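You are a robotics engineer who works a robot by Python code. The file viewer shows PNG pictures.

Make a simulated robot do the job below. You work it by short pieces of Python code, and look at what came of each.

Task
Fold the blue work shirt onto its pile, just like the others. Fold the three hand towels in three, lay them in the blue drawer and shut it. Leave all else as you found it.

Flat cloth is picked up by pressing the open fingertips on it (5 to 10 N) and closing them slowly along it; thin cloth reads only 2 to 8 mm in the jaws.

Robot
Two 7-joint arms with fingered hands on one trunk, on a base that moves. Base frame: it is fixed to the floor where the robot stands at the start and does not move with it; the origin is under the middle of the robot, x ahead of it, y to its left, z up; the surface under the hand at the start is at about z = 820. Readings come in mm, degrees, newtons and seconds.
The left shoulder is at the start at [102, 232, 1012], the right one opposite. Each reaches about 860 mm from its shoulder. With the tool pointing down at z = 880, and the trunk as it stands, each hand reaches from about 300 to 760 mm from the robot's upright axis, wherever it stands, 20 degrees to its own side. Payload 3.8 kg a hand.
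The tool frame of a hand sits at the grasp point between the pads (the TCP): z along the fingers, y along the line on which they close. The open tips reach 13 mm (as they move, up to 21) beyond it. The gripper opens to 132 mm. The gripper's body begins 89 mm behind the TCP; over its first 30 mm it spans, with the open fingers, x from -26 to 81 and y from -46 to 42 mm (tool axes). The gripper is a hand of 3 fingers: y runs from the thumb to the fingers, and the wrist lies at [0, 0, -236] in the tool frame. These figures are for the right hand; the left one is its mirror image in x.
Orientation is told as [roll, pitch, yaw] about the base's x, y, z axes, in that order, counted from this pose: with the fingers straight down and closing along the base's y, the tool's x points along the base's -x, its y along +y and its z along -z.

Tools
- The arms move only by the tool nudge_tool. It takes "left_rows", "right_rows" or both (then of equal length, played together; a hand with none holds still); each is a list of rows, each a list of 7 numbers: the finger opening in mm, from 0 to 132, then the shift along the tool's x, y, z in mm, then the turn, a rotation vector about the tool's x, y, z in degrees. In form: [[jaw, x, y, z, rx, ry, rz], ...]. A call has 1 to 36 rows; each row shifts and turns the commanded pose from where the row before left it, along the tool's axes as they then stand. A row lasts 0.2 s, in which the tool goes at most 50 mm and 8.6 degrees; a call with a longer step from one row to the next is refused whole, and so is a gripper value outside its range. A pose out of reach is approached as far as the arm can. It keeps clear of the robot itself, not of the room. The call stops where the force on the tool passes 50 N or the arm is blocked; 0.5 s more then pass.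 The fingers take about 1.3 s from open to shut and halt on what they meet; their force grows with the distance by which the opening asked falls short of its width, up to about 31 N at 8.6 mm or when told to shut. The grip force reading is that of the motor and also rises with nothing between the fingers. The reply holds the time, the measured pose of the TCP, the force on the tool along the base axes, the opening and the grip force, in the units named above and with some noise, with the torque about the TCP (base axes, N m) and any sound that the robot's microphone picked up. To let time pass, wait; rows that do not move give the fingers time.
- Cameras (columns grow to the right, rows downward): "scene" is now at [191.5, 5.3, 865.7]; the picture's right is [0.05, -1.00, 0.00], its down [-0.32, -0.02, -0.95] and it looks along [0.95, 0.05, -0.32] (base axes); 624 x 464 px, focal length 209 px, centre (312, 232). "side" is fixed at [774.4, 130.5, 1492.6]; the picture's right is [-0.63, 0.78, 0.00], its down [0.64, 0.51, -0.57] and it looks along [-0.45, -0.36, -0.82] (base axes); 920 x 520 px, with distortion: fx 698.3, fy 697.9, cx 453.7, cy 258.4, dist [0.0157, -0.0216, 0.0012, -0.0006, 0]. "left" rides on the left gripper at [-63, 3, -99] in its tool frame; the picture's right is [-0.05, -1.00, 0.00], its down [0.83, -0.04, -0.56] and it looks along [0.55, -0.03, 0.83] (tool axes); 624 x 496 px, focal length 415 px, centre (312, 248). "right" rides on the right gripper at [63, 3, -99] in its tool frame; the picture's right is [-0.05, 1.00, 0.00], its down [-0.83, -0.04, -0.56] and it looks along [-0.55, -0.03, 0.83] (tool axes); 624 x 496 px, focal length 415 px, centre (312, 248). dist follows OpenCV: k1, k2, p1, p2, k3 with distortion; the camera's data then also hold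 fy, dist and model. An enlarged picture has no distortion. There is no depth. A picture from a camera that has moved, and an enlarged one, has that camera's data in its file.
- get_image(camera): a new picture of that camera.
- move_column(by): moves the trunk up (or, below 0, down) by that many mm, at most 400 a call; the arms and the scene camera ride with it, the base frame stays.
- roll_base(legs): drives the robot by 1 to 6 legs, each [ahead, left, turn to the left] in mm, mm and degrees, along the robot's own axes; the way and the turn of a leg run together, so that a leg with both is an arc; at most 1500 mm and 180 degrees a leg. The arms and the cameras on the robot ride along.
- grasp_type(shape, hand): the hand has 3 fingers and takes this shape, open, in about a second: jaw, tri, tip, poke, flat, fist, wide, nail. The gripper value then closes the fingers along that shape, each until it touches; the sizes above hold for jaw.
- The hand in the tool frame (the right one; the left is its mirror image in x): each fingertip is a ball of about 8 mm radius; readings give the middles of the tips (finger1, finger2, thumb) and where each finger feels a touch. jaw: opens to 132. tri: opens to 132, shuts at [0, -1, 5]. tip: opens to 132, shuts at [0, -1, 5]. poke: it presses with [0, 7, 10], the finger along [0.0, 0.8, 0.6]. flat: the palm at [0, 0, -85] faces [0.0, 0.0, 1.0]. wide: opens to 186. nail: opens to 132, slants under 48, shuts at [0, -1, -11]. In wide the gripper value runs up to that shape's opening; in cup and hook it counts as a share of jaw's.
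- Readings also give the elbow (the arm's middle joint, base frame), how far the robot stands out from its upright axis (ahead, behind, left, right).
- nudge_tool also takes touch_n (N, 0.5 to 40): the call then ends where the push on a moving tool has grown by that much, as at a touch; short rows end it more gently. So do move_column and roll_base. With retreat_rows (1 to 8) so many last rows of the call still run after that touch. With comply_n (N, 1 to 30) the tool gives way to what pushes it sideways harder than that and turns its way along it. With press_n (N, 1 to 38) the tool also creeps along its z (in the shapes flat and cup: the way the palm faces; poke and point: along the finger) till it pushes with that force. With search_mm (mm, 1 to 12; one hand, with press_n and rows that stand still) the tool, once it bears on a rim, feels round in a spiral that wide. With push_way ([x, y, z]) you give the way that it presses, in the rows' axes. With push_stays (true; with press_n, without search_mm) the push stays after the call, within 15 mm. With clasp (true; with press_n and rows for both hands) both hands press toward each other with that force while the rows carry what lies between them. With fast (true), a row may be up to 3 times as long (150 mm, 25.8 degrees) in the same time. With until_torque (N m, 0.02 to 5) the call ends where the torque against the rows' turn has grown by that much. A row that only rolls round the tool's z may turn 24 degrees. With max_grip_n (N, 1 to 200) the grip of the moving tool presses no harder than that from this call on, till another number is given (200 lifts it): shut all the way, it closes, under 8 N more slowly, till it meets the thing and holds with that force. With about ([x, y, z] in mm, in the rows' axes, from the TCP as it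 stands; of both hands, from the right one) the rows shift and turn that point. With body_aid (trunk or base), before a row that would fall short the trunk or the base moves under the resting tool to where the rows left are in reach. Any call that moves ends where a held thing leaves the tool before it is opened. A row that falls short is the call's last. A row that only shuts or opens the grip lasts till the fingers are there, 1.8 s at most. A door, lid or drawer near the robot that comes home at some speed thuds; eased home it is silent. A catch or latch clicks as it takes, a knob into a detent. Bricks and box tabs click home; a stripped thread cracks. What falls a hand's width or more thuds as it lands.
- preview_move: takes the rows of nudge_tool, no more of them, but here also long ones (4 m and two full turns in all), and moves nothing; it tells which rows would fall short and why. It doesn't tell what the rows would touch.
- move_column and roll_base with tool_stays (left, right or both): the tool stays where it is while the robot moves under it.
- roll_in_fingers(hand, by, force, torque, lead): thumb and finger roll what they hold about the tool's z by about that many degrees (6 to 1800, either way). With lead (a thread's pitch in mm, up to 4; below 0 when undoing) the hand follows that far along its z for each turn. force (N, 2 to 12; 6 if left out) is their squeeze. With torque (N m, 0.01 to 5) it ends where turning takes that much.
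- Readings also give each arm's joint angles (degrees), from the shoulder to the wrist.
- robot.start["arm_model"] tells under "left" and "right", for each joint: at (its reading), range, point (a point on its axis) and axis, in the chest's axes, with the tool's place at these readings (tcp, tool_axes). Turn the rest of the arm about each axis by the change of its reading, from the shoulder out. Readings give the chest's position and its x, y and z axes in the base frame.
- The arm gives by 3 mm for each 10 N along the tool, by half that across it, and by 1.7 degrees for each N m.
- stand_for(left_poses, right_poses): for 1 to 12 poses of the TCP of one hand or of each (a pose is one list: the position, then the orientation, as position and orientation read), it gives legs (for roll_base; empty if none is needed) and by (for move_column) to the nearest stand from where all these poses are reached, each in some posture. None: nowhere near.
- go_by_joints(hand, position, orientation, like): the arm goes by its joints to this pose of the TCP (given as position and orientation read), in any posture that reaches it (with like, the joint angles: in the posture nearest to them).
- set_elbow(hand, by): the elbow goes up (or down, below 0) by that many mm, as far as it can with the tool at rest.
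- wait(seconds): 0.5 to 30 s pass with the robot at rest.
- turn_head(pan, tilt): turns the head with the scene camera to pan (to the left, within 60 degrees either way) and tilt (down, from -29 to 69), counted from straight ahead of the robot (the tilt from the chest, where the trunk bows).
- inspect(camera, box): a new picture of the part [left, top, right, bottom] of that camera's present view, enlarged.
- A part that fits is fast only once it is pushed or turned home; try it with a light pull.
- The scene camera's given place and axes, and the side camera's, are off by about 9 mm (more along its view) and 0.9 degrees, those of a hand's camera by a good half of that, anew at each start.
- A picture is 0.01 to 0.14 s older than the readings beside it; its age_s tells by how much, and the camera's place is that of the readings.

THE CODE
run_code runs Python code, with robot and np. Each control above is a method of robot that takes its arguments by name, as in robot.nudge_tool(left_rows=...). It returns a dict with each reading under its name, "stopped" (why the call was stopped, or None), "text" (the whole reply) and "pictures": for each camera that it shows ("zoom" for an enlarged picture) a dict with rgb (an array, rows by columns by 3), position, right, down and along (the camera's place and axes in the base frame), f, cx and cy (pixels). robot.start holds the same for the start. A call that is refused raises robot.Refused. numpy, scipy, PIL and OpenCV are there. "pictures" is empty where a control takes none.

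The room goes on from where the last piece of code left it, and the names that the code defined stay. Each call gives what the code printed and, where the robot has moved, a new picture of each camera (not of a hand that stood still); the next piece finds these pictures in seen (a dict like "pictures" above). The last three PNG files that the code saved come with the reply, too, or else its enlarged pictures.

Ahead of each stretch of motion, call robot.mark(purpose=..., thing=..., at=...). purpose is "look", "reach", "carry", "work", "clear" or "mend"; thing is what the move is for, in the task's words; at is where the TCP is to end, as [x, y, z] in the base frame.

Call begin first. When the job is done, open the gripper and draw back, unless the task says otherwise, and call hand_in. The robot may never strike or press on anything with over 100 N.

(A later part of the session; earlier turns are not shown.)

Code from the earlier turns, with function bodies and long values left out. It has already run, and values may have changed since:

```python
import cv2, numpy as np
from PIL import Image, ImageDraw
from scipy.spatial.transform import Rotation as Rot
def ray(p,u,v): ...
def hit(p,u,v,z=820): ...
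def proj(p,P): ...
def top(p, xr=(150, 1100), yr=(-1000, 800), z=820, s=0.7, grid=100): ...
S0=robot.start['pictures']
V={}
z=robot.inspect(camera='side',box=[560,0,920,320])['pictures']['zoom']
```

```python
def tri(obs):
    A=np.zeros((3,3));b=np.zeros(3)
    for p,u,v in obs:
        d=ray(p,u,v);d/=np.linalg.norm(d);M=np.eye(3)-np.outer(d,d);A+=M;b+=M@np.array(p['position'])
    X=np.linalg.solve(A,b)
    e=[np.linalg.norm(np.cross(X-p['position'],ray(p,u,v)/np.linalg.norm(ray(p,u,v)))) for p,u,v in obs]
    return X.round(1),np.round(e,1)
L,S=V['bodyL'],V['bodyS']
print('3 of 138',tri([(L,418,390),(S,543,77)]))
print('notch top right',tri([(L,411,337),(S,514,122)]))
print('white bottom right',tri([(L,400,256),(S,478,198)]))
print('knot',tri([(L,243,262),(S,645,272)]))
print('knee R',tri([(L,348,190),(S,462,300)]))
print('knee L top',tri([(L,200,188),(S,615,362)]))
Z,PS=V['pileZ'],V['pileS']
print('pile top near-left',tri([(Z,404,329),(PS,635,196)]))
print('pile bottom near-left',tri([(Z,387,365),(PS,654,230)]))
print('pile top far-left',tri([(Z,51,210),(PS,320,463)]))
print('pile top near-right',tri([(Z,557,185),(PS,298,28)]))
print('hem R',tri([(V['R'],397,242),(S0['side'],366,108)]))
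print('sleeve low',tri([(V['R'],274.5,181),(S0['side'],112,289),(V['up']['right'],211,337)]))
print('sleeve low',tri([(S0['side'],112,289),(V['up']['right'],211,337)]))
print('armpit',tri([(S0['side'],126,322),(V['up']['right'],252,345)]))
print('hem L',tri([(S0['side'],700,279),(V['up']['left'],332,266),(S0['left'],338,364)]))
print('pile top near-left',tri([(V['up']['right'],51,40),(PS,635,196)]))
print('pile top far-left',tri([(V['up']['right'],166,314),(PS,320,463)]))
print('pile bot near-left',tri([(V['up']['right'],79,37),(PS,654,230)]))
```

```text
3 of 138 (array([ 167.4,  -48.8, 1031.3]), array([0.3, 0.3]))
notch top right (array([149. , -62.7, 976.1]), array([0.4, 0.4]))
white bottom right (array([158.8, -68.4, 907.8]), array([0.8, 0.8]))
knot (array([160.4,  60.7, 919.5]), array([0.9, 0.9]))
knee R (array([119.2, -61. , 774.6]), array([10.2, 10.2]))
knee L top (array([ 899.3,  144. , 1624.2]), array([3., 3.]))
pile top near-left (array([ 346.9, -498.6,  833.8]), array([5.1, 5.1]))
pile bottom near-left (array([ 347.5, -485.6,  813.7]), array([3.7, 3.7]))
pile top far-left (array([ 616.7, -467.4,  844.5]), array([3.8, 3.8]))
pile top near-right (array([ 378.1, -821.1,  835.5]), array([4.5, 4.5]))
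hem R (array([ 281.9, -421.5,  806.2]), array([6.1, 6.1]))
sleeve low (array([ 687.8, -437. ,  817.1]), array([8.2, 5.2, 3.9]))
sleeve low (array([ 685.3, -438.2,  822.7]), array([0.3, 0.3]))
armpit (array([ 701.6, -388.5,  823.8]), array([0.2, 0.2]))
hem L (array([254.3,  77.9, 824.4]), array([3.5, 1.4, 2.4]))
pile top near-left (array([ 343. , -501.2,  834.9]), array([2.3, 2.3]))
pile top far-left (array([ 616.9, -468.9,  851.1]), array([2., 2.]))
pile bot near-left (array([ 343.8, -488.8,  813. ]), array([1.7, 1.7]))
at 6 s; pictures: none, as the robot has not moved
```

```python
robot.mark(purpose="reach",thing="blue work shirt",at=[545,122,1040])
robot.turn_head(pan=0,tilt=20)
r=robot.move_column(by=-170)
print(r['text']); ST=r
```

```text
t: 10.6
left_position: [546.2, 122.4, 1042.8]
left_orientation: [-0.1, 0.1, -0.1]
left_wrist_force: [0.2, 0.9, 0.2]
left_ft_torque: [-0.02, -0.01, 0.01]
left_opening: 131.9
left_gripper_force: 0.0
left_shape: jaw
left_fingertips: [[-12.0, 74.5, 4.8], [11.7, 73.8, 4.8], [0.4, -74.8, 3.6]]
left_joint angles: [138.2, 53.9, -64.4, 75.4, -74.0, 115.7, -31.7]
left_elbow: [382.5, 333.5, 1142.3]
right_position: [369.0, -294.6, 929.9]
right_orientation: [-0.1, -0.4, 0.0]
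right_wrist_force: [0.3, -0.1, 0.8]
right_ft_torque: [0.01, -0.03, -0.01]
right_opening: 131.8
right_gripper_force: 0.0
right_shape: jaw
right_fingertips: [[11.8, 72.9, 5.0], [-12.6, 74.4, 4.8], [-0.5, -74.8, 4.0]]
right_joint angles: [80.2, 90.5, -10.7, 128.8, 115.0, -114.1, -23.5]
right_elbow: [235.8, -528.4, 1033.1]
trunk travel left (down, up): [-310.0, 172.0]
robot x, y, heading: [1.3, -1.0, -0.0]
stands out: [633.0, 288.0, 407.0, 600.0]
chest position: [53.5, 1.2, 1007.9]
chest axes: [[0.8471, 0.0, -0.5314], [0.0, 1.0, 0.0], [0.5314, 0.0, 0.8471]]
head pan, tilt: [0.1, 20.0]
at 11 s; pictures: scene, right, left, side
```

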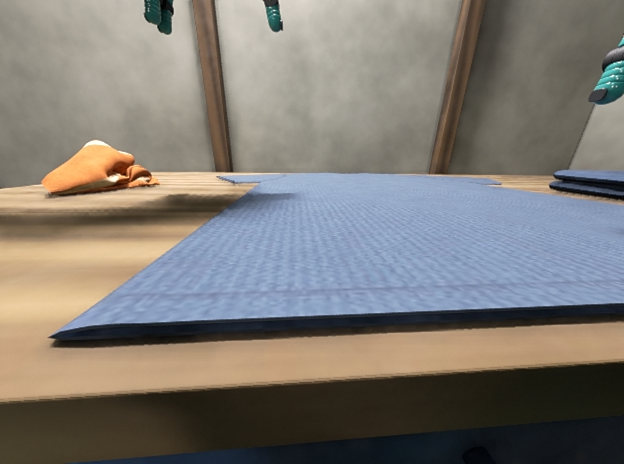

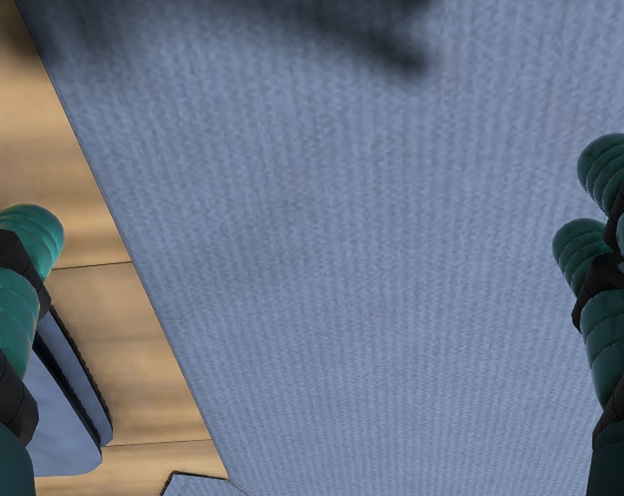

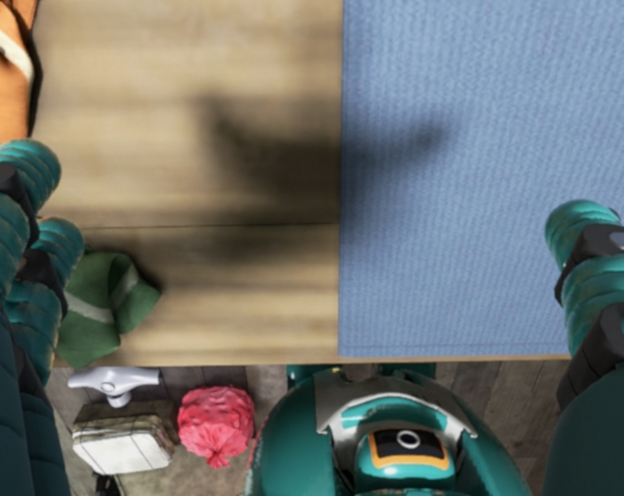

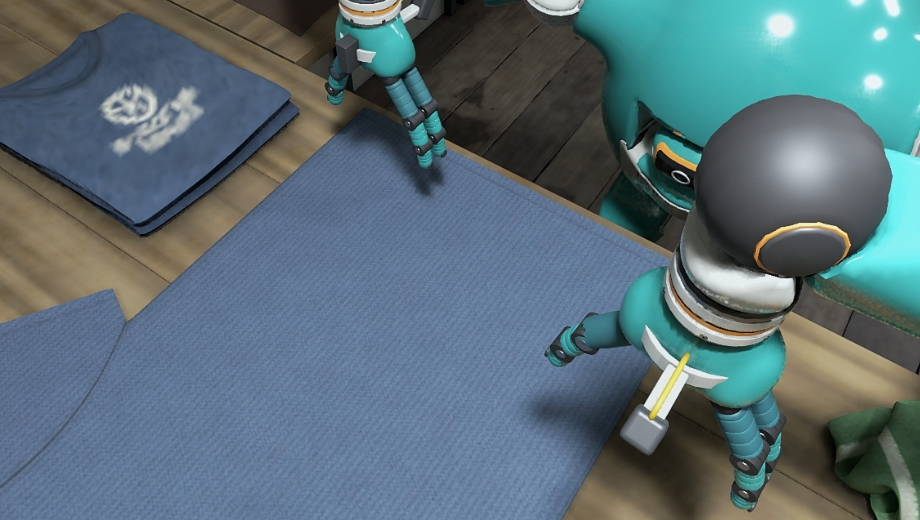

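```python
from scipy.spatial.transform import Slerp
R0=np.diag([-1.,1,-1])
def RM(o): return Rot.from_euler('xyz',o,degrees=True).as_matrix()@R0
def EU(R): return Rot.from_matrix(R@R0.T).as_euler('xyz',degrees=True)
def Rz(a): return Rot.from_euler('z',a,degrees=True).as_matrix()
def ori(yaw=0,tilt=0,az=0):
    # closing axis yawed by yaw, then fingers tilted by tilt toward azimuth az (deg, base frame)
    a=np.radians(az); ax=np.array([np.sin(a),-np.cos(a),0])
    return Rot.from_rotvec(ax*np.radians(tilt)).as_matrix()@Rz(yaw)@R0
def pose(h,st=None):
    st=st or ST; return np.array(st[h+'_position'],float),RM(st[h+'_orientation'])
def rows_from(p,R,seq):
    out=[]
    for (q,Q,j) in seq:
        d=R.T@(np.array(q)-p); w=Rot.from_matrix(R.T@Q).as_rotvec(degrees=True)
        out.append([float(np.clip(j,0,132))]+[float(x) for x in d]+[float(x) for x in w]); p,R=np.array(q,float),Q
    return out
def prev(h,seq):
    p,R=pose(h)
    return robot.preview_move(**{h+'_rows':rows_from(p,R,seq)})
r=prev('left',[([330,0,826],ori(),60),([300,0,826],ori(),60),([300,-100,826],ori(),60),([300,-150,826],ori(),60)])
print(r)
r=prev('right',[([700,-250,826],ori(),60),([800,-250,826],ori(0,25),60),([850,-250,826],ori(0,35),60),([900,-250,826],ori(0,50),60)])
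print(r['text'])
```

```text
{'stopped': None, 'text': 'every row is in reach\nleft fingertips at the last pose, as now bent (base frame): [[313.0, -76.0, 819.0], [289.0, -76.0, 819.0], [301.0, -225.0, 820.0]]', 'every row is in reach': '', 'left fingertips at the last pose, as now bent (base frame)': [[313.0, -76.0, 819.0], [289.0, -76.0, 819.0], [301.0, -225.0, 820.0]], 'pictures': {}}
every row is in reach
right fingertips at the last pose, as now bent (base frame): [[896.0, -176.0, 811.0], [911.0, -176.0, 829.0], [903.0, -325.0, 821.0]]
at 11 s; pictures: scene, side
```

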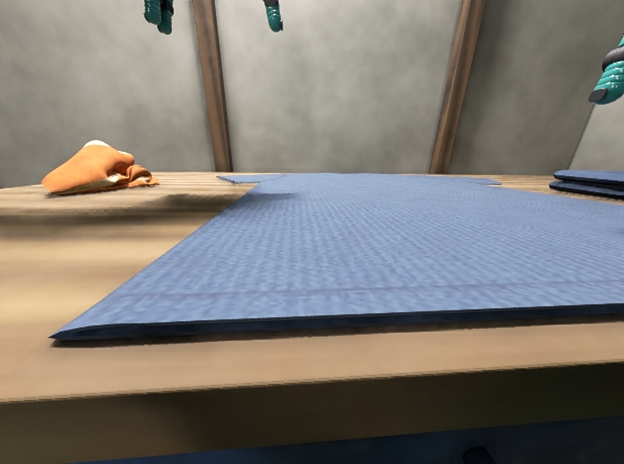

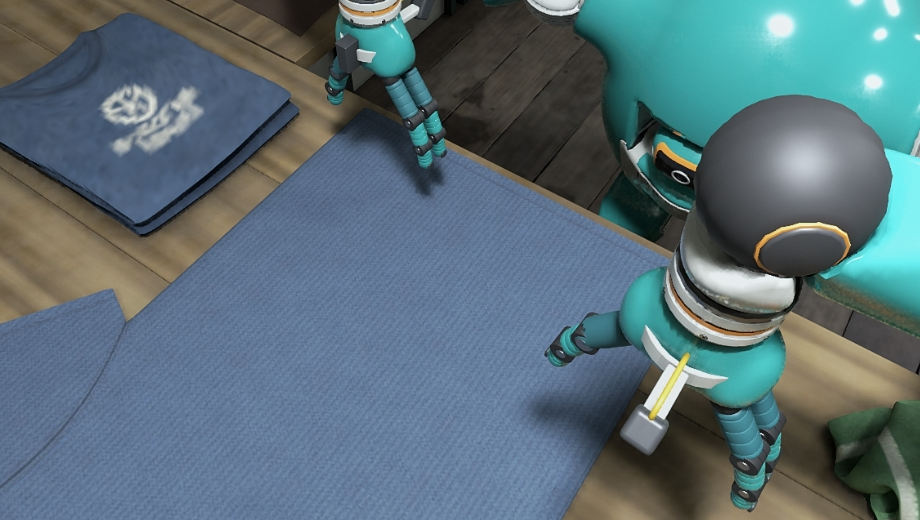

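```python
import time
def ok(h,seq):
    t=prev(h,seq)['text']; return t.startswith('every row'),t
t0=time.time()
for tilt in (0,15,30,45):
    for y in (-250,-130,0,100):
        lo,hi=600,1000
        for i in range(5):
            m=(lo+hi)/2
            az=np.degrees(np.arctan2(y+232,m-100))
            if ok('right',[([500,-250,900],ori(),60),([m,y,826],ori(az,tilt,az),60)])[0]: lo=m
            else: hi=m
        print('right tilt',tilt,'y',y,'xmax',lo)
print(time.time()-t0)
for y in (0,-100,-200,-300):
    for x in (300,260,230):
        o,t=ok('left',[([380,0,900],ori(),60),([x,y,826],ori(),60),([x,y,920],ori(),60)])
        print('left',x,y,o,'' if o else t[:200])
```

```text
right tilt 0 y -250 xmax 712.5
right tilt 0 y -130 xmax 712.5
right tilt 0 y 0 xmax 675.0
right tilt 0 y 100 xmax 600
right tilt 15 y -250 xmax 775.0
right tilt 15 y -130 xmax 775.0
right tilt 15 y 0 xmax 737.5
right tilt 15 y 100 xmax 600
right tilt 30 y -250 xmax 837.5
right tilt 30 y -130 xmax 825.0
right tilt 30 y 0 xmax 800.0
right tilt 30 y 100 xmax 600
right tilt 45 y -250 xmax 887.5
right tilt 45 y -130 xmax 875.0
right tilt 45 y 0 xmax 850.0
right tilt 45 y 100 xmax 812.5
16.145345211029053
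left 300 0 True 
left 260 0 True 
left 230 0 True 
left 300 -100 True 
left 260 -100 True 
left 230 -100 True 
left 300 -200 True 
left 260 -200 True 
left 230 -200 True 
left 300 -300 False left hand would fall short: row 2, 3 (row 2: the arm would meet the other arm; short by 73.0 mm and 0.0 degrees; no clear posture reaches the last pose from here; it does with the base 0.0 mm ahead an
left 260 -300 False left hand would fall short: row 2, 3 (row 2: the arm would meet the other arm; short by 65.0 mm and 0.0 degrees; another posture of the arm reaches the last pose; with body_aid the robot looks for a p
left 230 -300 True
at 11 s; pictures: scene, side
```

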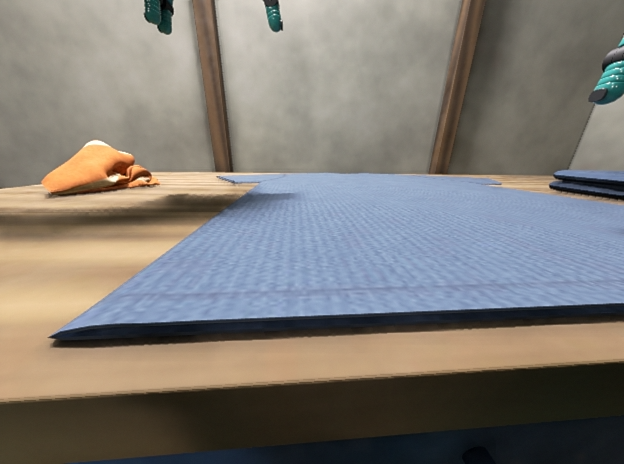

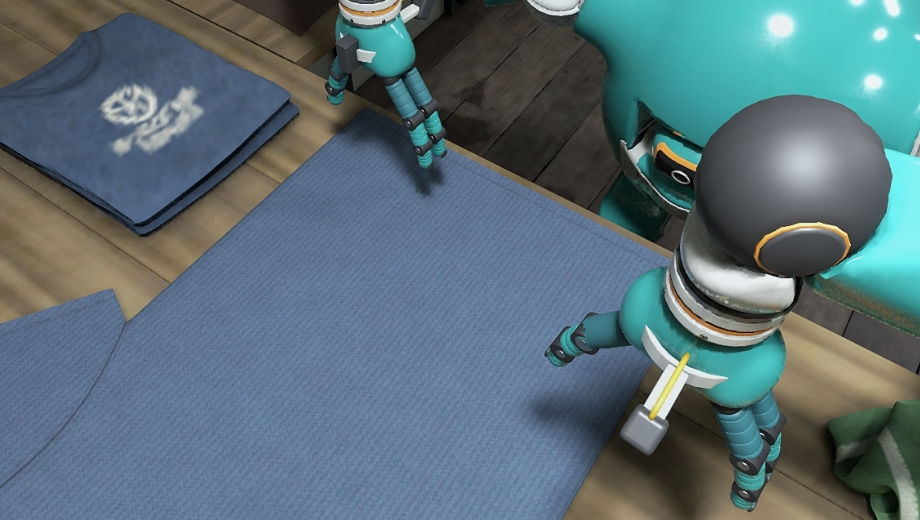

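```python
robot.mark(purpose="look",thing="blue drawer",at=[546,122,1042])
r=robot.turn_head(pan=-10,tilt=58); ST=r
p=robot.get_image(camera='scene')['pictures']['scene']; V['down']=p; print({a:b for a,b in p.items() if a!='rgb'})
im=(255*(p['rgb']/255.)**0.6).astype(np.uint8); Image.fromarray(im).resize((1248,928),Image.LANCZOS).save('a.png')
```

```text
{'position': array([161.4, -13.3, 807.5]), 'right': array([-0.1752, -0.9845,  0.    ]), 'down': array([-0.8342,  0.1484, -0.5311]), 'along': array([ 0.5229, -0.093 , -0.8473]), 'f': 209.1, 'cx': 312.0, 'cy': 232.0, 'age_s': 0.027}
at 12 s; pictures: scene, side, a.png
```

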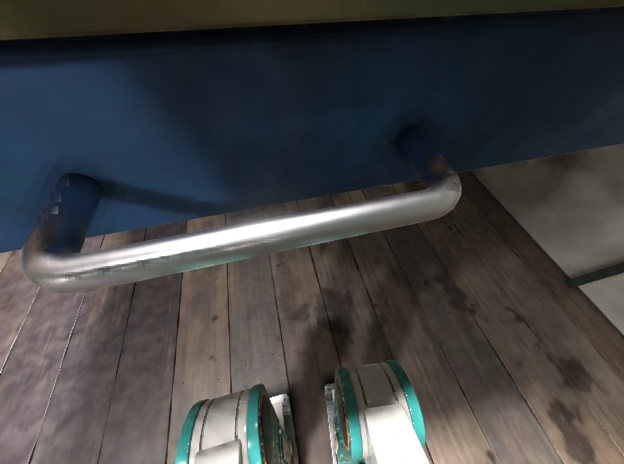

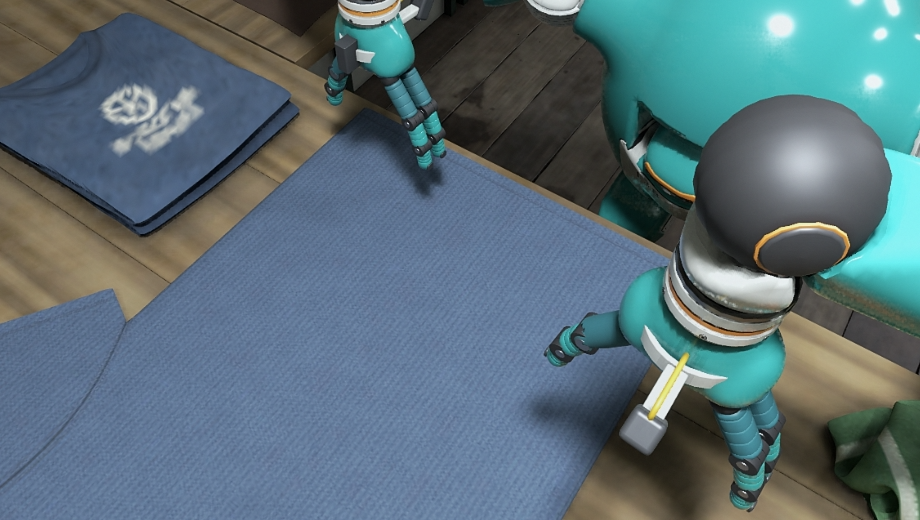

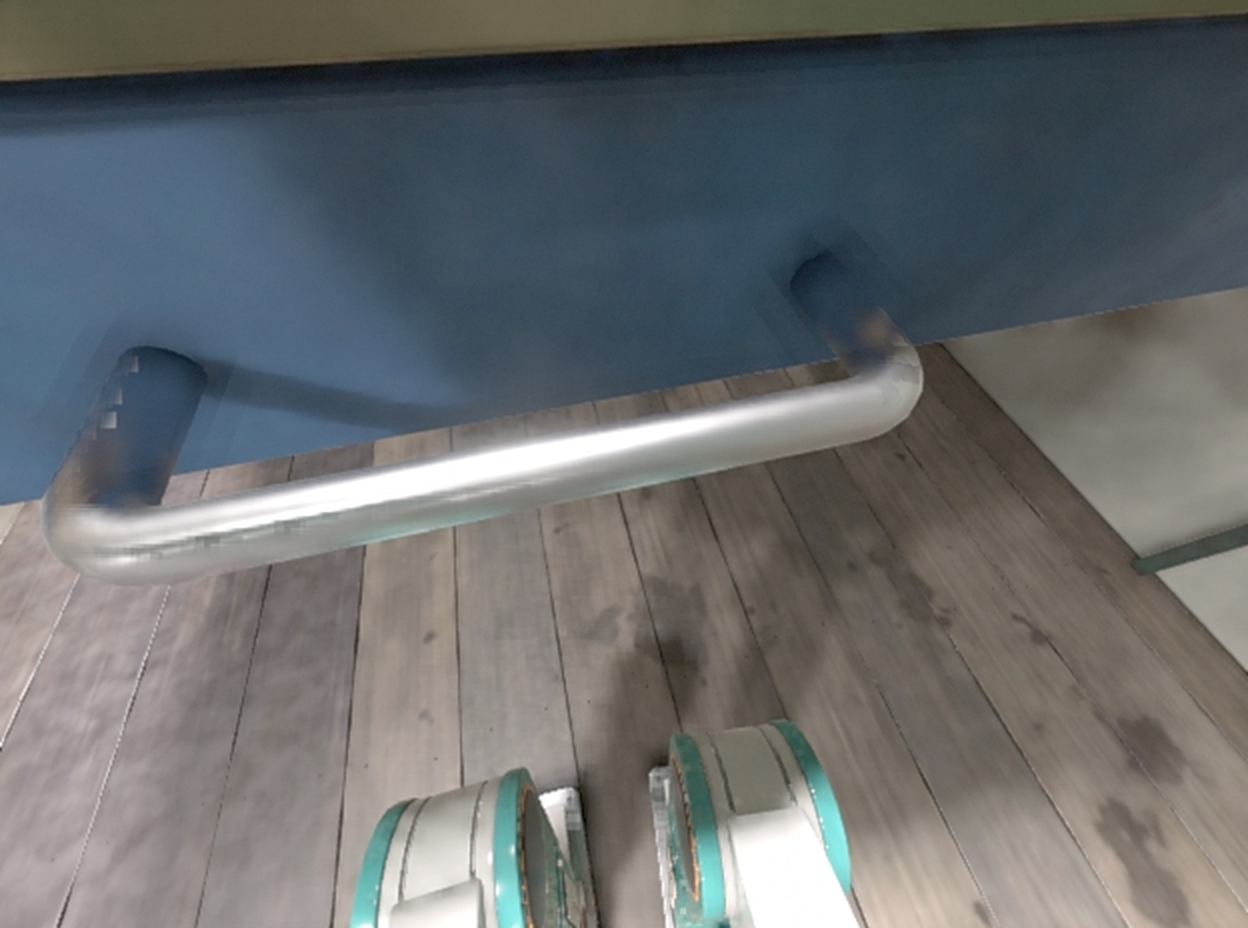

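```python
D=V['down']
print({a:b for a,b in seen['scene'].items() if a!='rgb'})
# table frame
TH=4.3
eu=np.array([np.cos(np.radians(TH)),np.sin(np.radians(TH)),0]); ev=np.array([-eu[1],eu[0],0]); ez=np.array([0,0,1.])
H0=np.array([268.,-171,0])
def W(u,v,z=820): return H0+u*eu+v*ev+z*ez
def UV(P): d=np.asarray(P,float)-H0; return np.array([d@eu,d@ev,d[2]]).round(1)
def hitu(p,a,b,u):
    d=ray(p,a,b);o=np.array(p['position']); t=(u-(o-H0)@eu)/(d@eu); return o+t*d
for u in (-14,0,15):
    print('u',u,'posts',UV(hitu(D,82,188,u)),UV(hitu(D,412,140,u)),'top',UV(hitu(D,312,26,u)),'bottom',UV(hitu(D,312,198,u)))
for z in (700,710,720,730):
    print('z',z,'bar',UV(hit(D,45,270,z)),UV(hit(D,443,198,z)),'posts',UV(hit(D,82,188,z)),UV(hit(D,412,140,z)))
print('table edge',UV(hit(S0['side'],420,128)),UV(hit(S0['side'],880,355)),UV(hit(V['up']['left'],300,273)))
print('knees', hit(D,375,362,450),hit(D,250,386,450))
```

```text
{'position': array([161.4, -13.3, 807.5]), 'right': array([-0.1752, -0.9845,  0.    ]), 'down': array([-0.8342,  0.1484, -0.5311]), 'along': array([ 0.5229, -0.093 , -0.8473]), 'f': 209.1, 'cx': 312.0, 'cy': 232.0, 'age_s': 0.027}
u -14 posts [-14.  239.7 745.9] [-14.   92.1 742.2] top [-14.  144.6 787.8] bottom [-14.  144.6 713. ]
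u 0 posts [  0.  252.7 735.2] [ -0.   79.4 730.9] top [ -0.  141.  784.4] bottom [ -0.  141.  696.5]
u 15 posts [ 15.  266.6 723.7] [ 15.   65.7 718.7] top [ 15.  137.2 780.7] bottom [ 15.  137.2 678.9]
z 700 bar [-16.7 295.4 700. ] [-24.9  56.  700. ] posts [ 45.9 295.2 700. ] [ 38.1  44.8 700. ]
z 710 bar [-24.  283.3 710. ] [-31.4  66.2 710. ] posts [ 32.8 283.1 710. ] [ 25.8  56.  710. ]
z 720 bar [-31.2 271.2 720. ] [-37.9  76.4 720. ] posts [ 19.8 271.  720. ] [ 13.4  67.2 720. ]
z 730 bar [-38.4 259.1 730. ] [-44.3  86.5 730. ] posts [  6.7 258.9 730. ] [  1.1  78.4 730. ]
table edge [ -10.7 -163.1  820. ] [-14.5 443.2 820. ] [-11.4 297.2 820. ]
knees [ 146.66923338 -103.58168569  450.        ] [149.98858312  75.66959907 450.        ]
at 12 s; pictures: none, as the robot has not moved
```

```python
def base(st=None):
    st=st or ST; return np.array(st['robot x, y, heading'],float)
def virt(seq,stand):
    b=base(); Rv=Rz(b[2]-stand[2]); o=np.array([stand[0],stand[1],0]); c=np.array([b[0],b[1],0])
    return [(Rv@(np.array(q)-o)+c,Rv@Q,j) for q,Q,j in seq]
def prev2(L=None,R=None,stand=None):
    kw={}
    for h,s in (('left',L),('right',R)):
        if s is None: continue
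        if stand is not None: s=virt(s,stand)
        kw[h+'_rows']=rows_from(*pose(h),s)
    t=robot.preview_move(**kw)['text']
    return '\n'.join(l for l in t.split('\n') if 'fingertips' not in l)
def stand_uv(u,v,h): p=W(u,v,0); return (p[0],p[1],h)
def arc(u0,v0,u1,v1,hgt,z0,z1,n):
    out=[]
    for t in np.linspace(0,1,n+1)[1:]:
        s=(1-np.cos(np.pi*t))/2
        out.append(W(u0+(u1-u0)*s,v0+(v1-v0)*s,z0+(z1-z0)*s+hgt*np.sin(np.pi*t)))
    return out
for vb,hd in [(-60,4),(-60,15),(-100,15),(-30,15),(-100,4),(-80,22)]:
    st=stand_uv(-215,vb,hd); res=[]
    for t1 in (0,10,20,30,40):
        Ls=[(W(60,-200,900),ori(TH),45),(W(22,-213,840),ori(TH),45)]+[(p,ori(TH),0) for p in arc(22,-190,22,-95,40,838,840,6)]
        Rs=[(W(400,-345,900),ori(TH),45),(W(532,-345,840),ori(TH,8,TH),45)]+[(p,ori(TH,8+(t1)*(i+1)/6,TH),0) for i,p in enumerate(arc(532,-322,532,41,130,838,840,6))]
        t=prev2(Ls,Rs,st); res.append(t.startswith('every'))
        if res[-1]: break
    print(vb,hd,t1,res,t[:260])
```

```text
-60 4 30 [False, False, False, True] every row is in reach
-60 15 10 [False, True] every row is in reach
-100 15 20 [False, False, True] every row is in reach
-30 15 40 [False, False, False, False, False] left hand would fall short: row 2 (row 2: the arm would meet the other arm; short by 15.0 mm and 0.0 degrees; another posture of the arm reaches the last pose; with body_aid the robot looks for a place from which the rows are in reach)
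right hand would fall sh
-100 4 40 [False, False, False, False, True] every row is in reach
-80 22 10 [False, True] every row is in reach
at 12 s; pictures: scene, side
```

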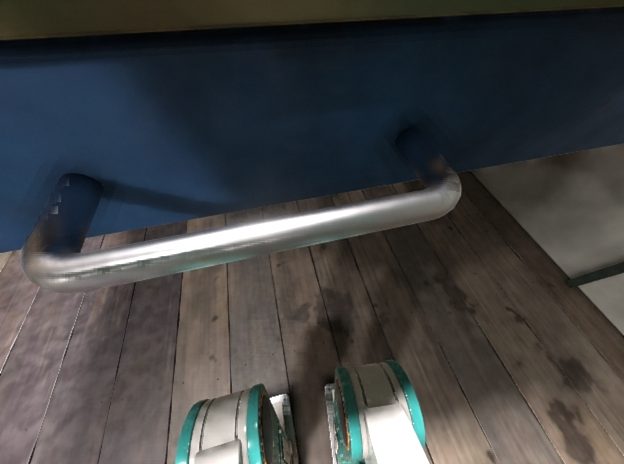

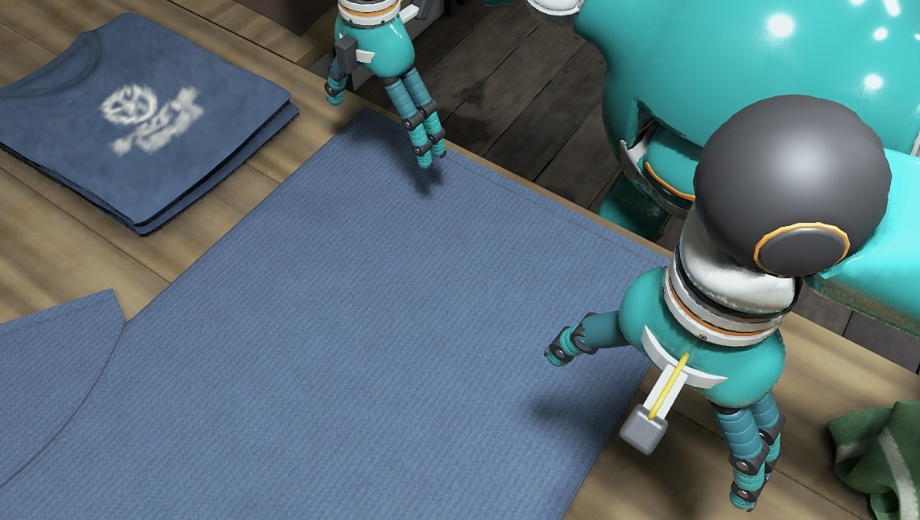

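```python
from scipy.interpolate import PchipInterpolator
def leg_to(stand,b=None):
    b=base() if b is None else b
    d=Rz(-b[2])[:2,:2]@(np.array(stand[:2])-b[:2]); th=((stand[2]-b[2]+180)%360)-180; t=np.radians(th)
    A=np.eye(2) if abs(t)<1e-4 else np.array([[np.sin(t),-(1-np.cos(t))],[1-np.cos(t),np.sin(t)]])/t
    a=np.linalg.solve(A,d); return [float(a[0]),float(a[1]),float(th)]
JAW={'left':132.,'right':132.}
def show(r):
    for h in ('left','right'):
        if h+'_position' in r:
            print(h,'uv',UV(r[h+'_position']),'xyz',r[h+'_position'],'o',r[h+'_orientation'],'F',r.get(h+'_wrist_force'),'open',r.get(h+'_opening'),'g',r.get(h+'_gripper_force'))
    ex=[l for l in r['text'].split('\n') if not l.startswith(('left_','right_','chest','trunk','head','stands','robot x','t:'))]
    print('t',r.get('t'),'base',r.get('robot x, y, heading'),'stopped',r['stopped'],ex)
def upd(r,q=False):
    global ST
    ST={**ST,**r}
    if not q: show(r)
    return r
def plan(L=None,R=None,step=42,ang=7.5,ease=True,start=None):
    # keyframes (pos,rot,jaw) for each hand, same count; smooth and evenly paced
    hs={h:s for h,s in (('left',L),('right',R)) if s is not None}
    K={h:[((start or {}).get(h) or (pose(h)+(JAW[h],)))]+[(np.array(q,float),Q,j) for q,Q,j in s] for h,s in hs.items()}
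    n=len(next(iter(K.values())))
    c=[0]
    for i in range(1,n):
        c.append(c[-1]+max(0.3,max(max(np.linalg.norm(k[i][0]-k[i-1][0])/step,Rot.from_matrix(k[i-1][1].T@k[i][1]).magnitude()*57.3/ang,abs(k[i][2]-k[i-1][2])/22) for k in K.values())))
    c=np.array(c); N=int(np.ceil(c[-1]))
    while True:
        x=np.linspace(0,1,N+1)[1:]
        if ease and N>=4:
            w=np.ones(N); w[0]=0.55; w[-1]=0.45; x=np.cumsum(w)/w.sum()
        ts=np.clip(x*c[-1],0,c[-1]); out={}; good=True
        for h,k in K.items():
            P=PchipInterpolator(c,np.array([a[0] for a in k]))(ts); Q=Slerp(c,Rot.from_matrix([a[1] for a in k]))(ts).as_matrix(); J=np.interp(ts,c,[a[2] for a in k])
            rows=rows_from(k[0][0],k[0][1],list(zip(P,Q,J))); out[h+'_rows']=rows; a=np.array(rows)
            if np.linalg.norm(a[:,1:4],axis=1).max()>min(49,step*1.2) or np.linalg.norm(a[:,4:],axis=1).max()>8.4: good=False
        if good: return out
        N+=1
def pv(kw):
    n=len(next(iter(kw.values())))
    if n>36: # thin out
        kw2={}
        for k,rows in kw.items():
            p,R=np.zeros(3),np.eye(3); seq=[]
            for r in rows:
                p=p+R@np.array(r[1:4]); R=R@Rot.from_rotvec(r[4:],degrees=True).as_matrix(); seq.append((p,R,r[0]))
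            idx=np.unique(np.round(np.linspace(0,n-1,36)).astype(int)); kw2[k]=rows_from(np.zeros(3),np.eye(3),[seq[i] for i in idx])
        kw=kw2
    t=robot.preview_move(**kw)['text']; return '\n'.join(l for l in t.split('\n') if 'fingertips' not in l)
def run(kw,q=False,**opt):
    n=len(next(iter(kw.values())))
    for i in range(0,n,36):
        r=robot.nudge_tool(**{k:v[i:i+36] for k,v in kw.items()},**opt)
        for k,v in kw.items(): JAW[k[:-5]]=v[i:i+36][-1][0]
        upd(r,q=q or (i+36<n and not r['stopped']))
        if r['stopped']: break
    return r
def go(L=None,R=None,step=42,ang=7.5,ease=True,check=True,q=False,**opt):
    kw=plan(L,R,step,ang,ease)
    if check:
        t=pv(kw)
        if not t.startswith('every'): print('NOT MOVED:',t); raise RuntimeError('reach')
    return run(kw,q=q,**opt)
robot.mark(purpose="reach",thing="blue work shirt",at=list(W(22,-213,870)))
st=stand_uv(-220,-68,17); lg=leg_to(st); print(st,lg)
upd(robot.roll_base(legs=[lg]))
upd(robot.turn_head(pan=-25,tilt=15),q=True)
go(L=[(W(120,-120,940),ori(TH),70),(W(22,-213,868),ori(TH),45)],R=[(W(420,-330,915),ori(TH),70),(W(530,-345,868),ori(TH,2,TH),45)])
print(ST['left_fingertips'],ST['right_fingertips'])
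```

```text
(np.float64(53.71782404866484), np.float64(-255.30390898149997), 17) [14.305966493032907, -260.21188158536245, 17.0]
left uv [ 284.6  172.2 1041.3] xyz [538.9, 22.1, 1041.3] o [-0.1, 0.0, 17.3] F [-0.2, -0.5, -0.6] open 131.9 g 0.0
right uv [ 205.4 -273.1  929.4] xyz [493.3, -427.9, 929.4] o [-0.1, -0.2, 17.1] F [-0.3, -0.7, -1.0] open 131.8 g 0.1
t 15.2 base [53.5, -252.9, 17.1] stopped None []
left uv [  19.8 -211.4  869.6] xyz [303.6, -380.3, 869.6] o [0.0, 0.0, 4.5] F [-0.4, 0.9, 0.7] open 45.3 g 0.1
right uv [ 529.9 -346.3  868.9] xyz [822.4, -476.6, 868.9] o [-0.1, -2.0, 4.3] F [-0.8, 0.2, 0.4] open 43.2 g 0.0
t 19.6 base [53.5, -253.1, 17.1] stopped None ["left joints allow a turn about the tool's z of: [0.0, -120.0]", "right joints allow a turn about the tool's z of: [0.0, -90.0]"]
[[-12.7, 29.8, 4.9], [12.6, 29.9, 4.7], [-0.2, -29.5, 2.8]] [[11.8, 28.0, 4.0], [-12.1, 28.3, 4.3], [0.0, -28.4, 3.3]]
at 20 s; pictures: scene, right, left, side
```

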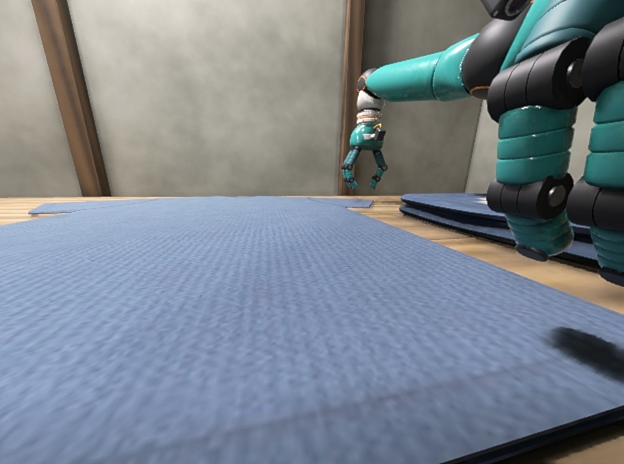

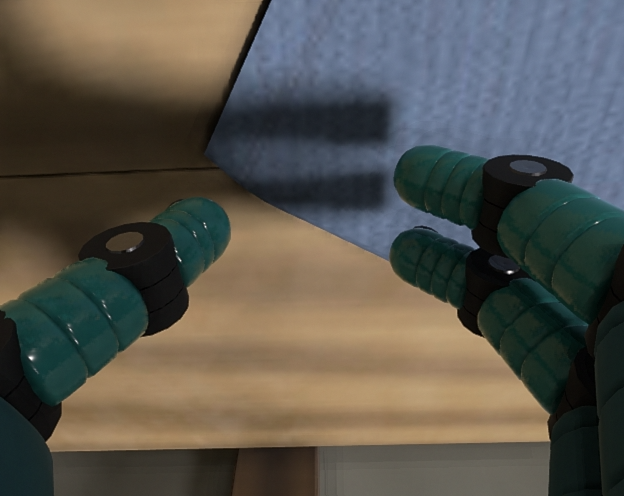

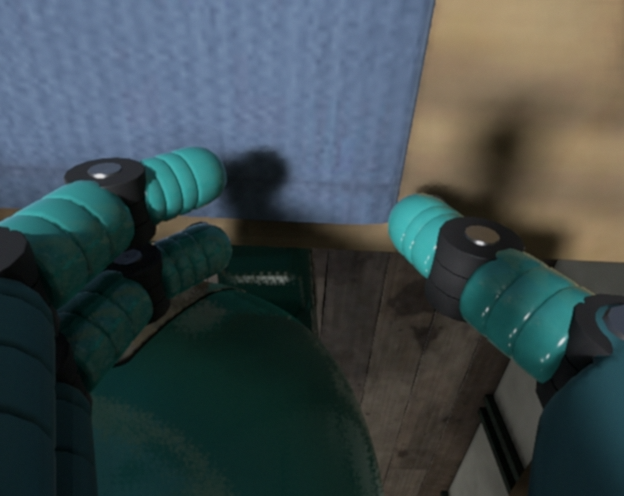

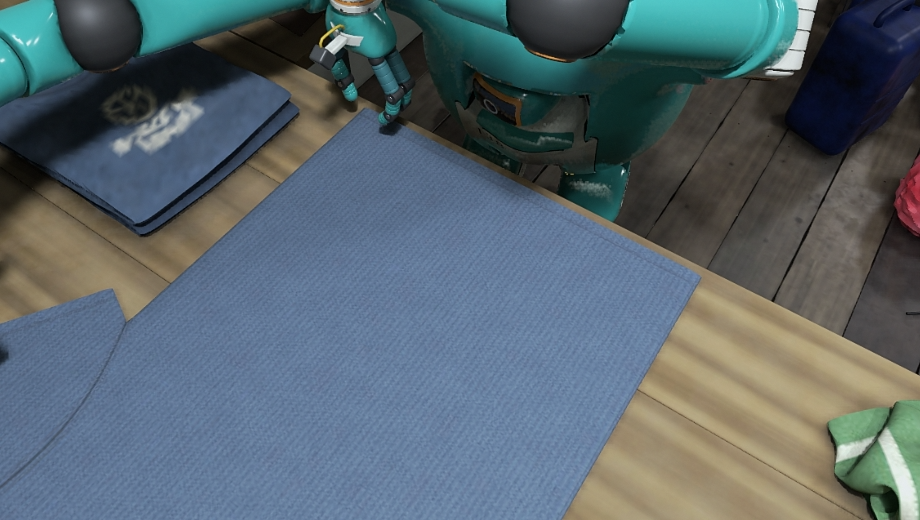

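```python
def topuv(p,ur,vr,z=822,s=1.0,grid=50,marks=()):
    Wd=int((vr[1]-vr[0])*s);Hh=int((ur[1]-ur[0])*s)
    vv=vr[1]-np.arange(Wd)/s; uu=ur[1]-np.arange(Hh)/s
    UU,VV=np.meshgrid(uu,vv,indexing='ij')
    P=H0+UU[...,None]*eu+VV[...,None]*ev+z*ez
    q=proj(p,P); a=np.where(q[...,2]>0,q[...,0],-10).astype(np.float32); b=q[...,1].astype(np.float32)
    im=Image.fromarray(cv2.remap(np.ascontiguousarray(p['rgb']),a,b,cv2.INTER_CUBIC)); d=ImageDraw.Draw(im,'RGBA')
    for x in range(int(np.ceil(ur[0]/grid))*grid,int(ur[1])+1,grid):
        r=(ur[1]-x)*s; d.line([(0,r),(Wd,r)],fill=(255,255,0,55)); d.text((2,r-10),str(x),fill=(255,255,0,255))
    for y in range(int(np.ceil(vr[0]/grid))*grid,int(vr[1])+1,grid):
        c=(vr[1]-y)*s; d.line([(c,0),(c,Hh)],fill=(255,255,0,55)); d.text((c+2,2),str(y),fill=(255,255,0,255))
    for (u,v) in marks:
        c=(vr[1]-v)*s;r=(ur[1]-u)*s; d.ellipse([c-3,r-3,c+3,r+3],outline=(255,0,0,255))
    return im
pr,pl=seen['right'],seen['left']
print('sleeve corner',UV(hit(pr,207,154,822)),'cuff',UV(hit(pr,270,0,822)),'top edge',UV(hit(pr,385,258,822)))
print('hem corner',UV(hit(pl,393,224,822)),'side',UV(hit(pl,434,0,822)),'hem',UV(hit(pl,230,219,822)),'table edge',UV(hit(pl,300,248,820)))
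print(tri([(pr,207,154),(V['up']['right'],178,408)]))
print(tri([(pl,393,224),(S0['side'],366,108)]))
```

```text
sleeve corner [ 522.8 -383.9  822. ] cuff [ 475.4 -355.4  822. ] top edge [ 574.3 -316.   822. ]
hem corner [  -1.6 -245.7  822. ] side [  77.5 -245.2  822. ] hem [  -3. -179.  822.] table edge [ -16.9 -208.   820. ]
(array([ 814.5, -510.3,  831.6]), array([1.9, 1.9]))
(array([ 286.1, -416.5,  821.5]), array([1.5, 1.5]))
at 20 s; pictures: none, as the robot has not moved
```

```python
def pinch(hs,w0,n=8,press=6,shift=0.5,hold=2):
    # hs: hand -> +1: thumb moves, fingers stay; -1: fingers move, thumb stays
    kw={}
    for h,sg in hs.items():
        js=np.linspace(w0,0,n+1)[1:]; d=w0/n*shift*sg
        kw[h+'_rows']=[[float(j),0,d,0,0,0,0] for j in js]+[[0,0,0,0,0,0,0]]*hold
    r=robot.nudge_tool(**kw,press_n=press)
    for h in hs: JAW[h]=0.
    return upd(r)
def settle(hs,press=6,n=3):
    return upd(robot.nudge_tool(**{h+'_rows':[[JAW[h],0,0,0,0,0,0]]*n for h in hs},press_n=press))
Rg=ori(TH,2,TH+90)
robot.mark(purpose="reach",thing="blue work shirt",at=list(W(20,-210,836)))
go(L=[(W(20,-210.5,841),Rg,45)],R=[(W(517,-346,841),Rg,45)],step=20)
settle(['left','right'],6,5)
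print(ST['text'])
```

```text
left uv [  19.9 -211.1  840.5] xyz [303.7, -380.0, 840.5] o [1.8, 0.2, 4.0] F [-0.1, 0.8, -0.7] open 44.8 g 0.0
right uv [ 518.2 -344.4  840.1] xyz [810.6, -475.6, 840.1] o [2.1, -0.4, 4.3] F [0.3, -0.6, 0.3] open 44.8 g 0.2
t 20.4 base [53.6, -253.1, 17.1] stopped None ["left joints allow a turn about the tool's z of: [80.0, -160.0]", "right joints allow a turn about the tool's z of: [240.0, -90.0]"]
left uv [  20.9 -211.1  834.7] xyz [304.7, -379.9, 834.7] o [1.6, -0.1, 3.9] F [0.0, 0.0, 5.9] open 45.7 g 0.0
right uv [ 518.2 -343.5  835.9] xyz [810.5, -474.7, 835.9] o [1.9, -0.5, 4.4] F [1.3, -0.5, 5.3] open 45.5 g 0.0
t 21.8 base [53.6, -253.1, 17.1] stopped None ["left joints allow a turn about the tool's z of: [90.0, -160.0]", "right joints allow a turn about the tool's z of: [240.0, -90.0]"]
t: 21.8
left_position: [304.7, -379.9, 834.7]
left_orientation: [1.6, -0.1, 3.9]
left_wrist_force: [0.0, 0.0, 5.9]
left_mean force: [0.29, 0.04, 3.32]
left_ft_torque: [-0.13, 0.02, 0.03]
left_opening: 45.7
left_gripper_force: 0.0
left_shape: jaw
left_fingertips: [[-11.8, 30.9, 4.9], [12.3, 30.9, 4.7], [-0.1, -30.9, 4.6]]
left_joint angles: [151.3, 4.4, -81.0, 99.6, -68.3, 76.0, 20.9]
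left_elbow: [365.5, -100.2, 1139.2]
right_position: [810.5, -474.7, 835.9]
right_orientation: [1.9, -0.5, 4.4]
right_wrist_force: [1.3, -0.5, 5.3]
right_mean force: [0.37, -0.52, 3.1]
right_ft_torque: [-0.15, -0.05, 0.02]
right_opening: 45.5
right_gripper_force: 0.0
right_shape: jaw
right_fingertips: [[12.5, 30.3, 4.8], [-11.3, 29.8, 5.0], [0.5, -31.8, 4.3]]
right_joint angles: [107.8, 66.6, -55.4, 45.9, 83.1, -99.6, -73.4]
right_elbow: [524.5, -559.0, 1018.8]
left joints allow a turn about the tool's z of: [90.0, -160.0]
right joints allow a turn about the tool's z of: [240.0, -90.0]
trunk travel left (down, up): [-307.0, 174.0]
robot x, y, heading: [53.6, -253.1, 17.1]
stands out: [694.0, 288.0, 312.0, 505.0]
chest position: [105.1, -240.6, 1007.1]
chest axes: [[0.8087, 0.2512, -0.5319], [-0.2968, 0.9549, -0.0003], [0.5078, 0.1581, 0.8468]]
head pan, tilt: [-25.0, 14.9]
at 22 s; pictures: scene, right, left, side
```

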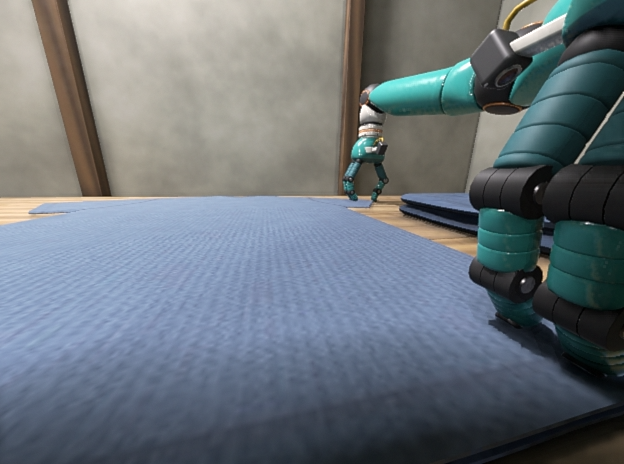

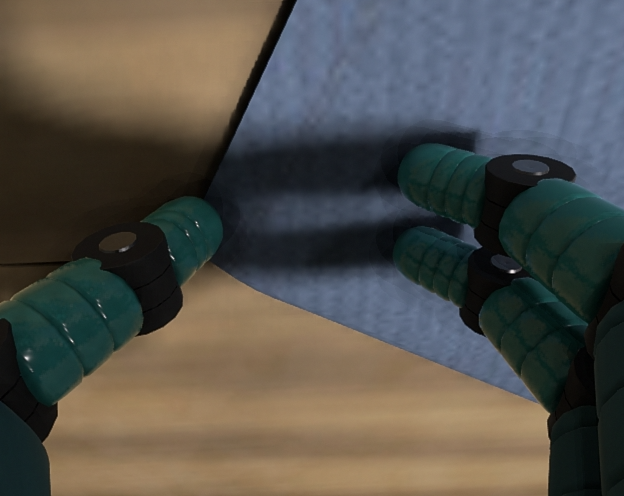

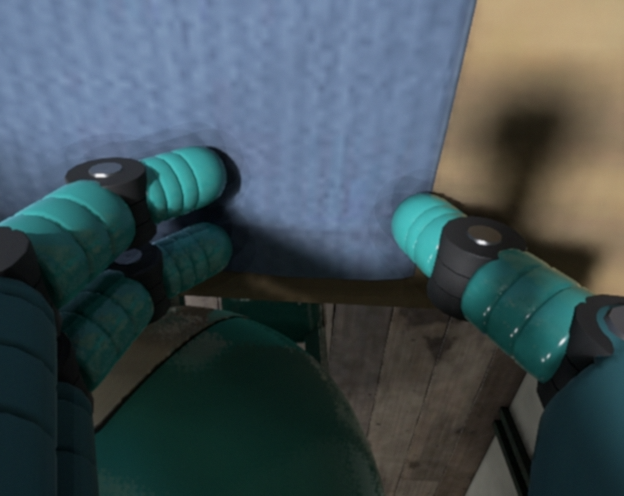

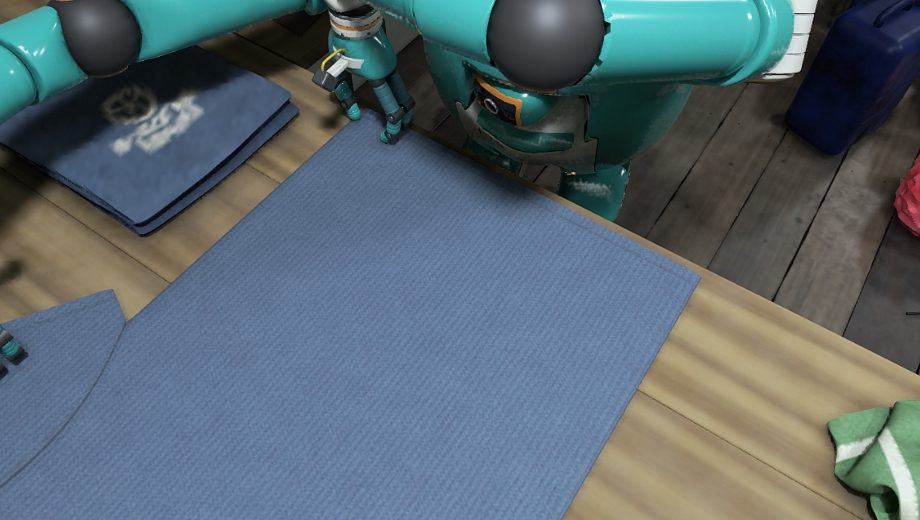

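```python
robot.mark(purpose="work",thing="blue work shirt",at=list(W(20,-190,835)))
r=pinch({'left':1,'right':1},45,n=8,press=6,shift=0.45)
print([ (k,v) for k,v in r.items() if 'finger' in k or 'touch' in k])
```

```text
left uv [  20.6 -191.1  833.3] xyz [302.9, -360.0, 833.3] o [1.8, 0.1, 4.1] F [0.5, -1.2, 5.0] open 10.2 g 31.6
right uv [ 517.8 -324.3  833.5] xyz [808.7, -455.6, 833.5] o [2.1, -0.6, 4.3] F [-0.8, -2.1, 6.5] open 10.1 g 31.3
t 24.3 base [53.6, -253.1, 17.1] stopped None ["left joints allow a turn about the tool's z of: [200.0, -160.0]", "right joints allow a turn about the tool's z of: [240.0, -100.0]"]
[('left_fingertips', [[-11.7, 8.1, 2.8], [11.4, 8.3, 3.2], [-0.2, -3.7, -0.3]]), ('right_fingertips', [[11.8, 6.8, 1.8], [-12.2, 6.8, 2.3], [0.1, -4.5, -0.8]])]
at 24 s; pictures: scene, right, left, side
```

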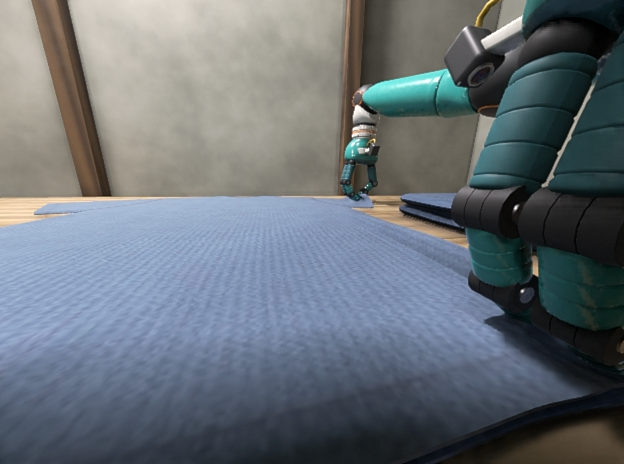

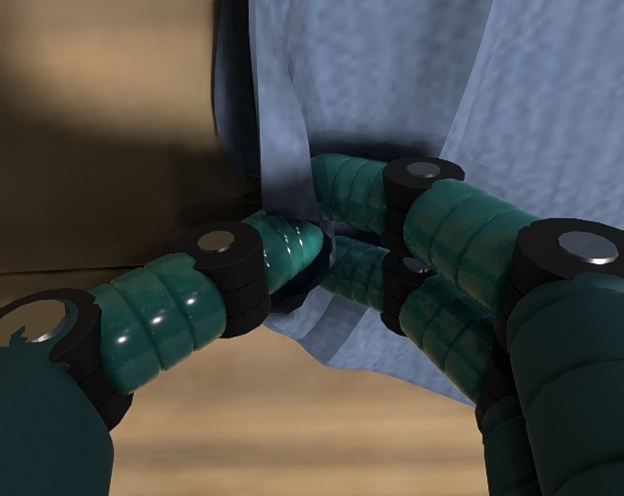

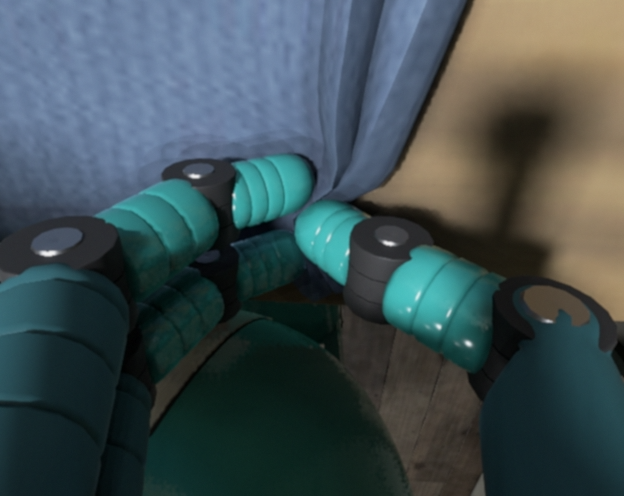

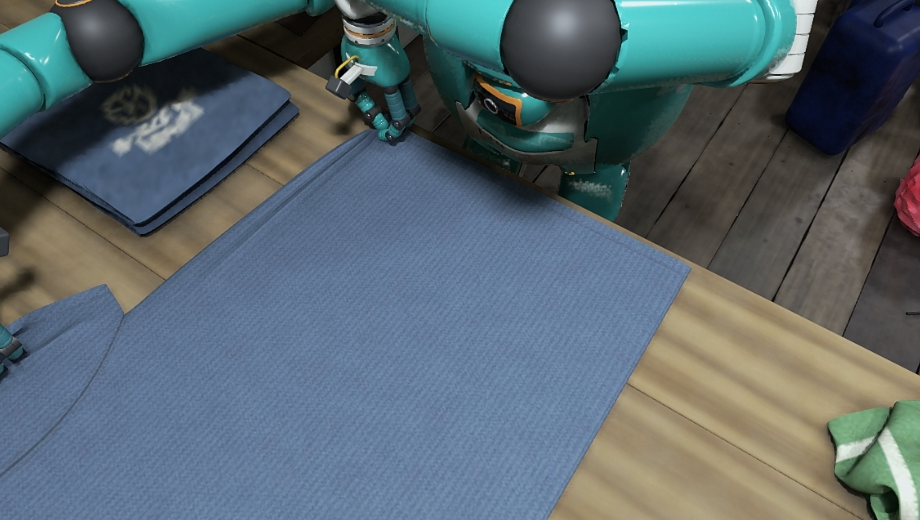

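```python
sd=seen['side']
print('hem L',UV(hit(sd,690,268,822)),'was',UV(hit(sd,700,279,822)))
print('left side',UV(hit(sd,548,519,822)),'was',UV(hit(sd,563,519,822)))
print('armpit R',UV(hit(sd,124,316,822)),'was',UV(hit(sd,126,322,822)))
topuv(sd,(-60,700),(-500,350),s=1.2).save('a.png')
z=robot.inspect(camera='side',box=[280,70,480,220])['pictures']['zoom']; Image.fromarray(z['rgb']).save('b.png')
```

```text
hem L [ -2.5 230.4 822. ] was [  5.2 246.  822. ]
left side [334.9 236.3 822. ] was [327.  247.8 822. ]
armpit R [ 411.9 -258.8  822. ] was [ 415.8 -251.   822. ]
at 24 s; pictures: a.png, b.png
```

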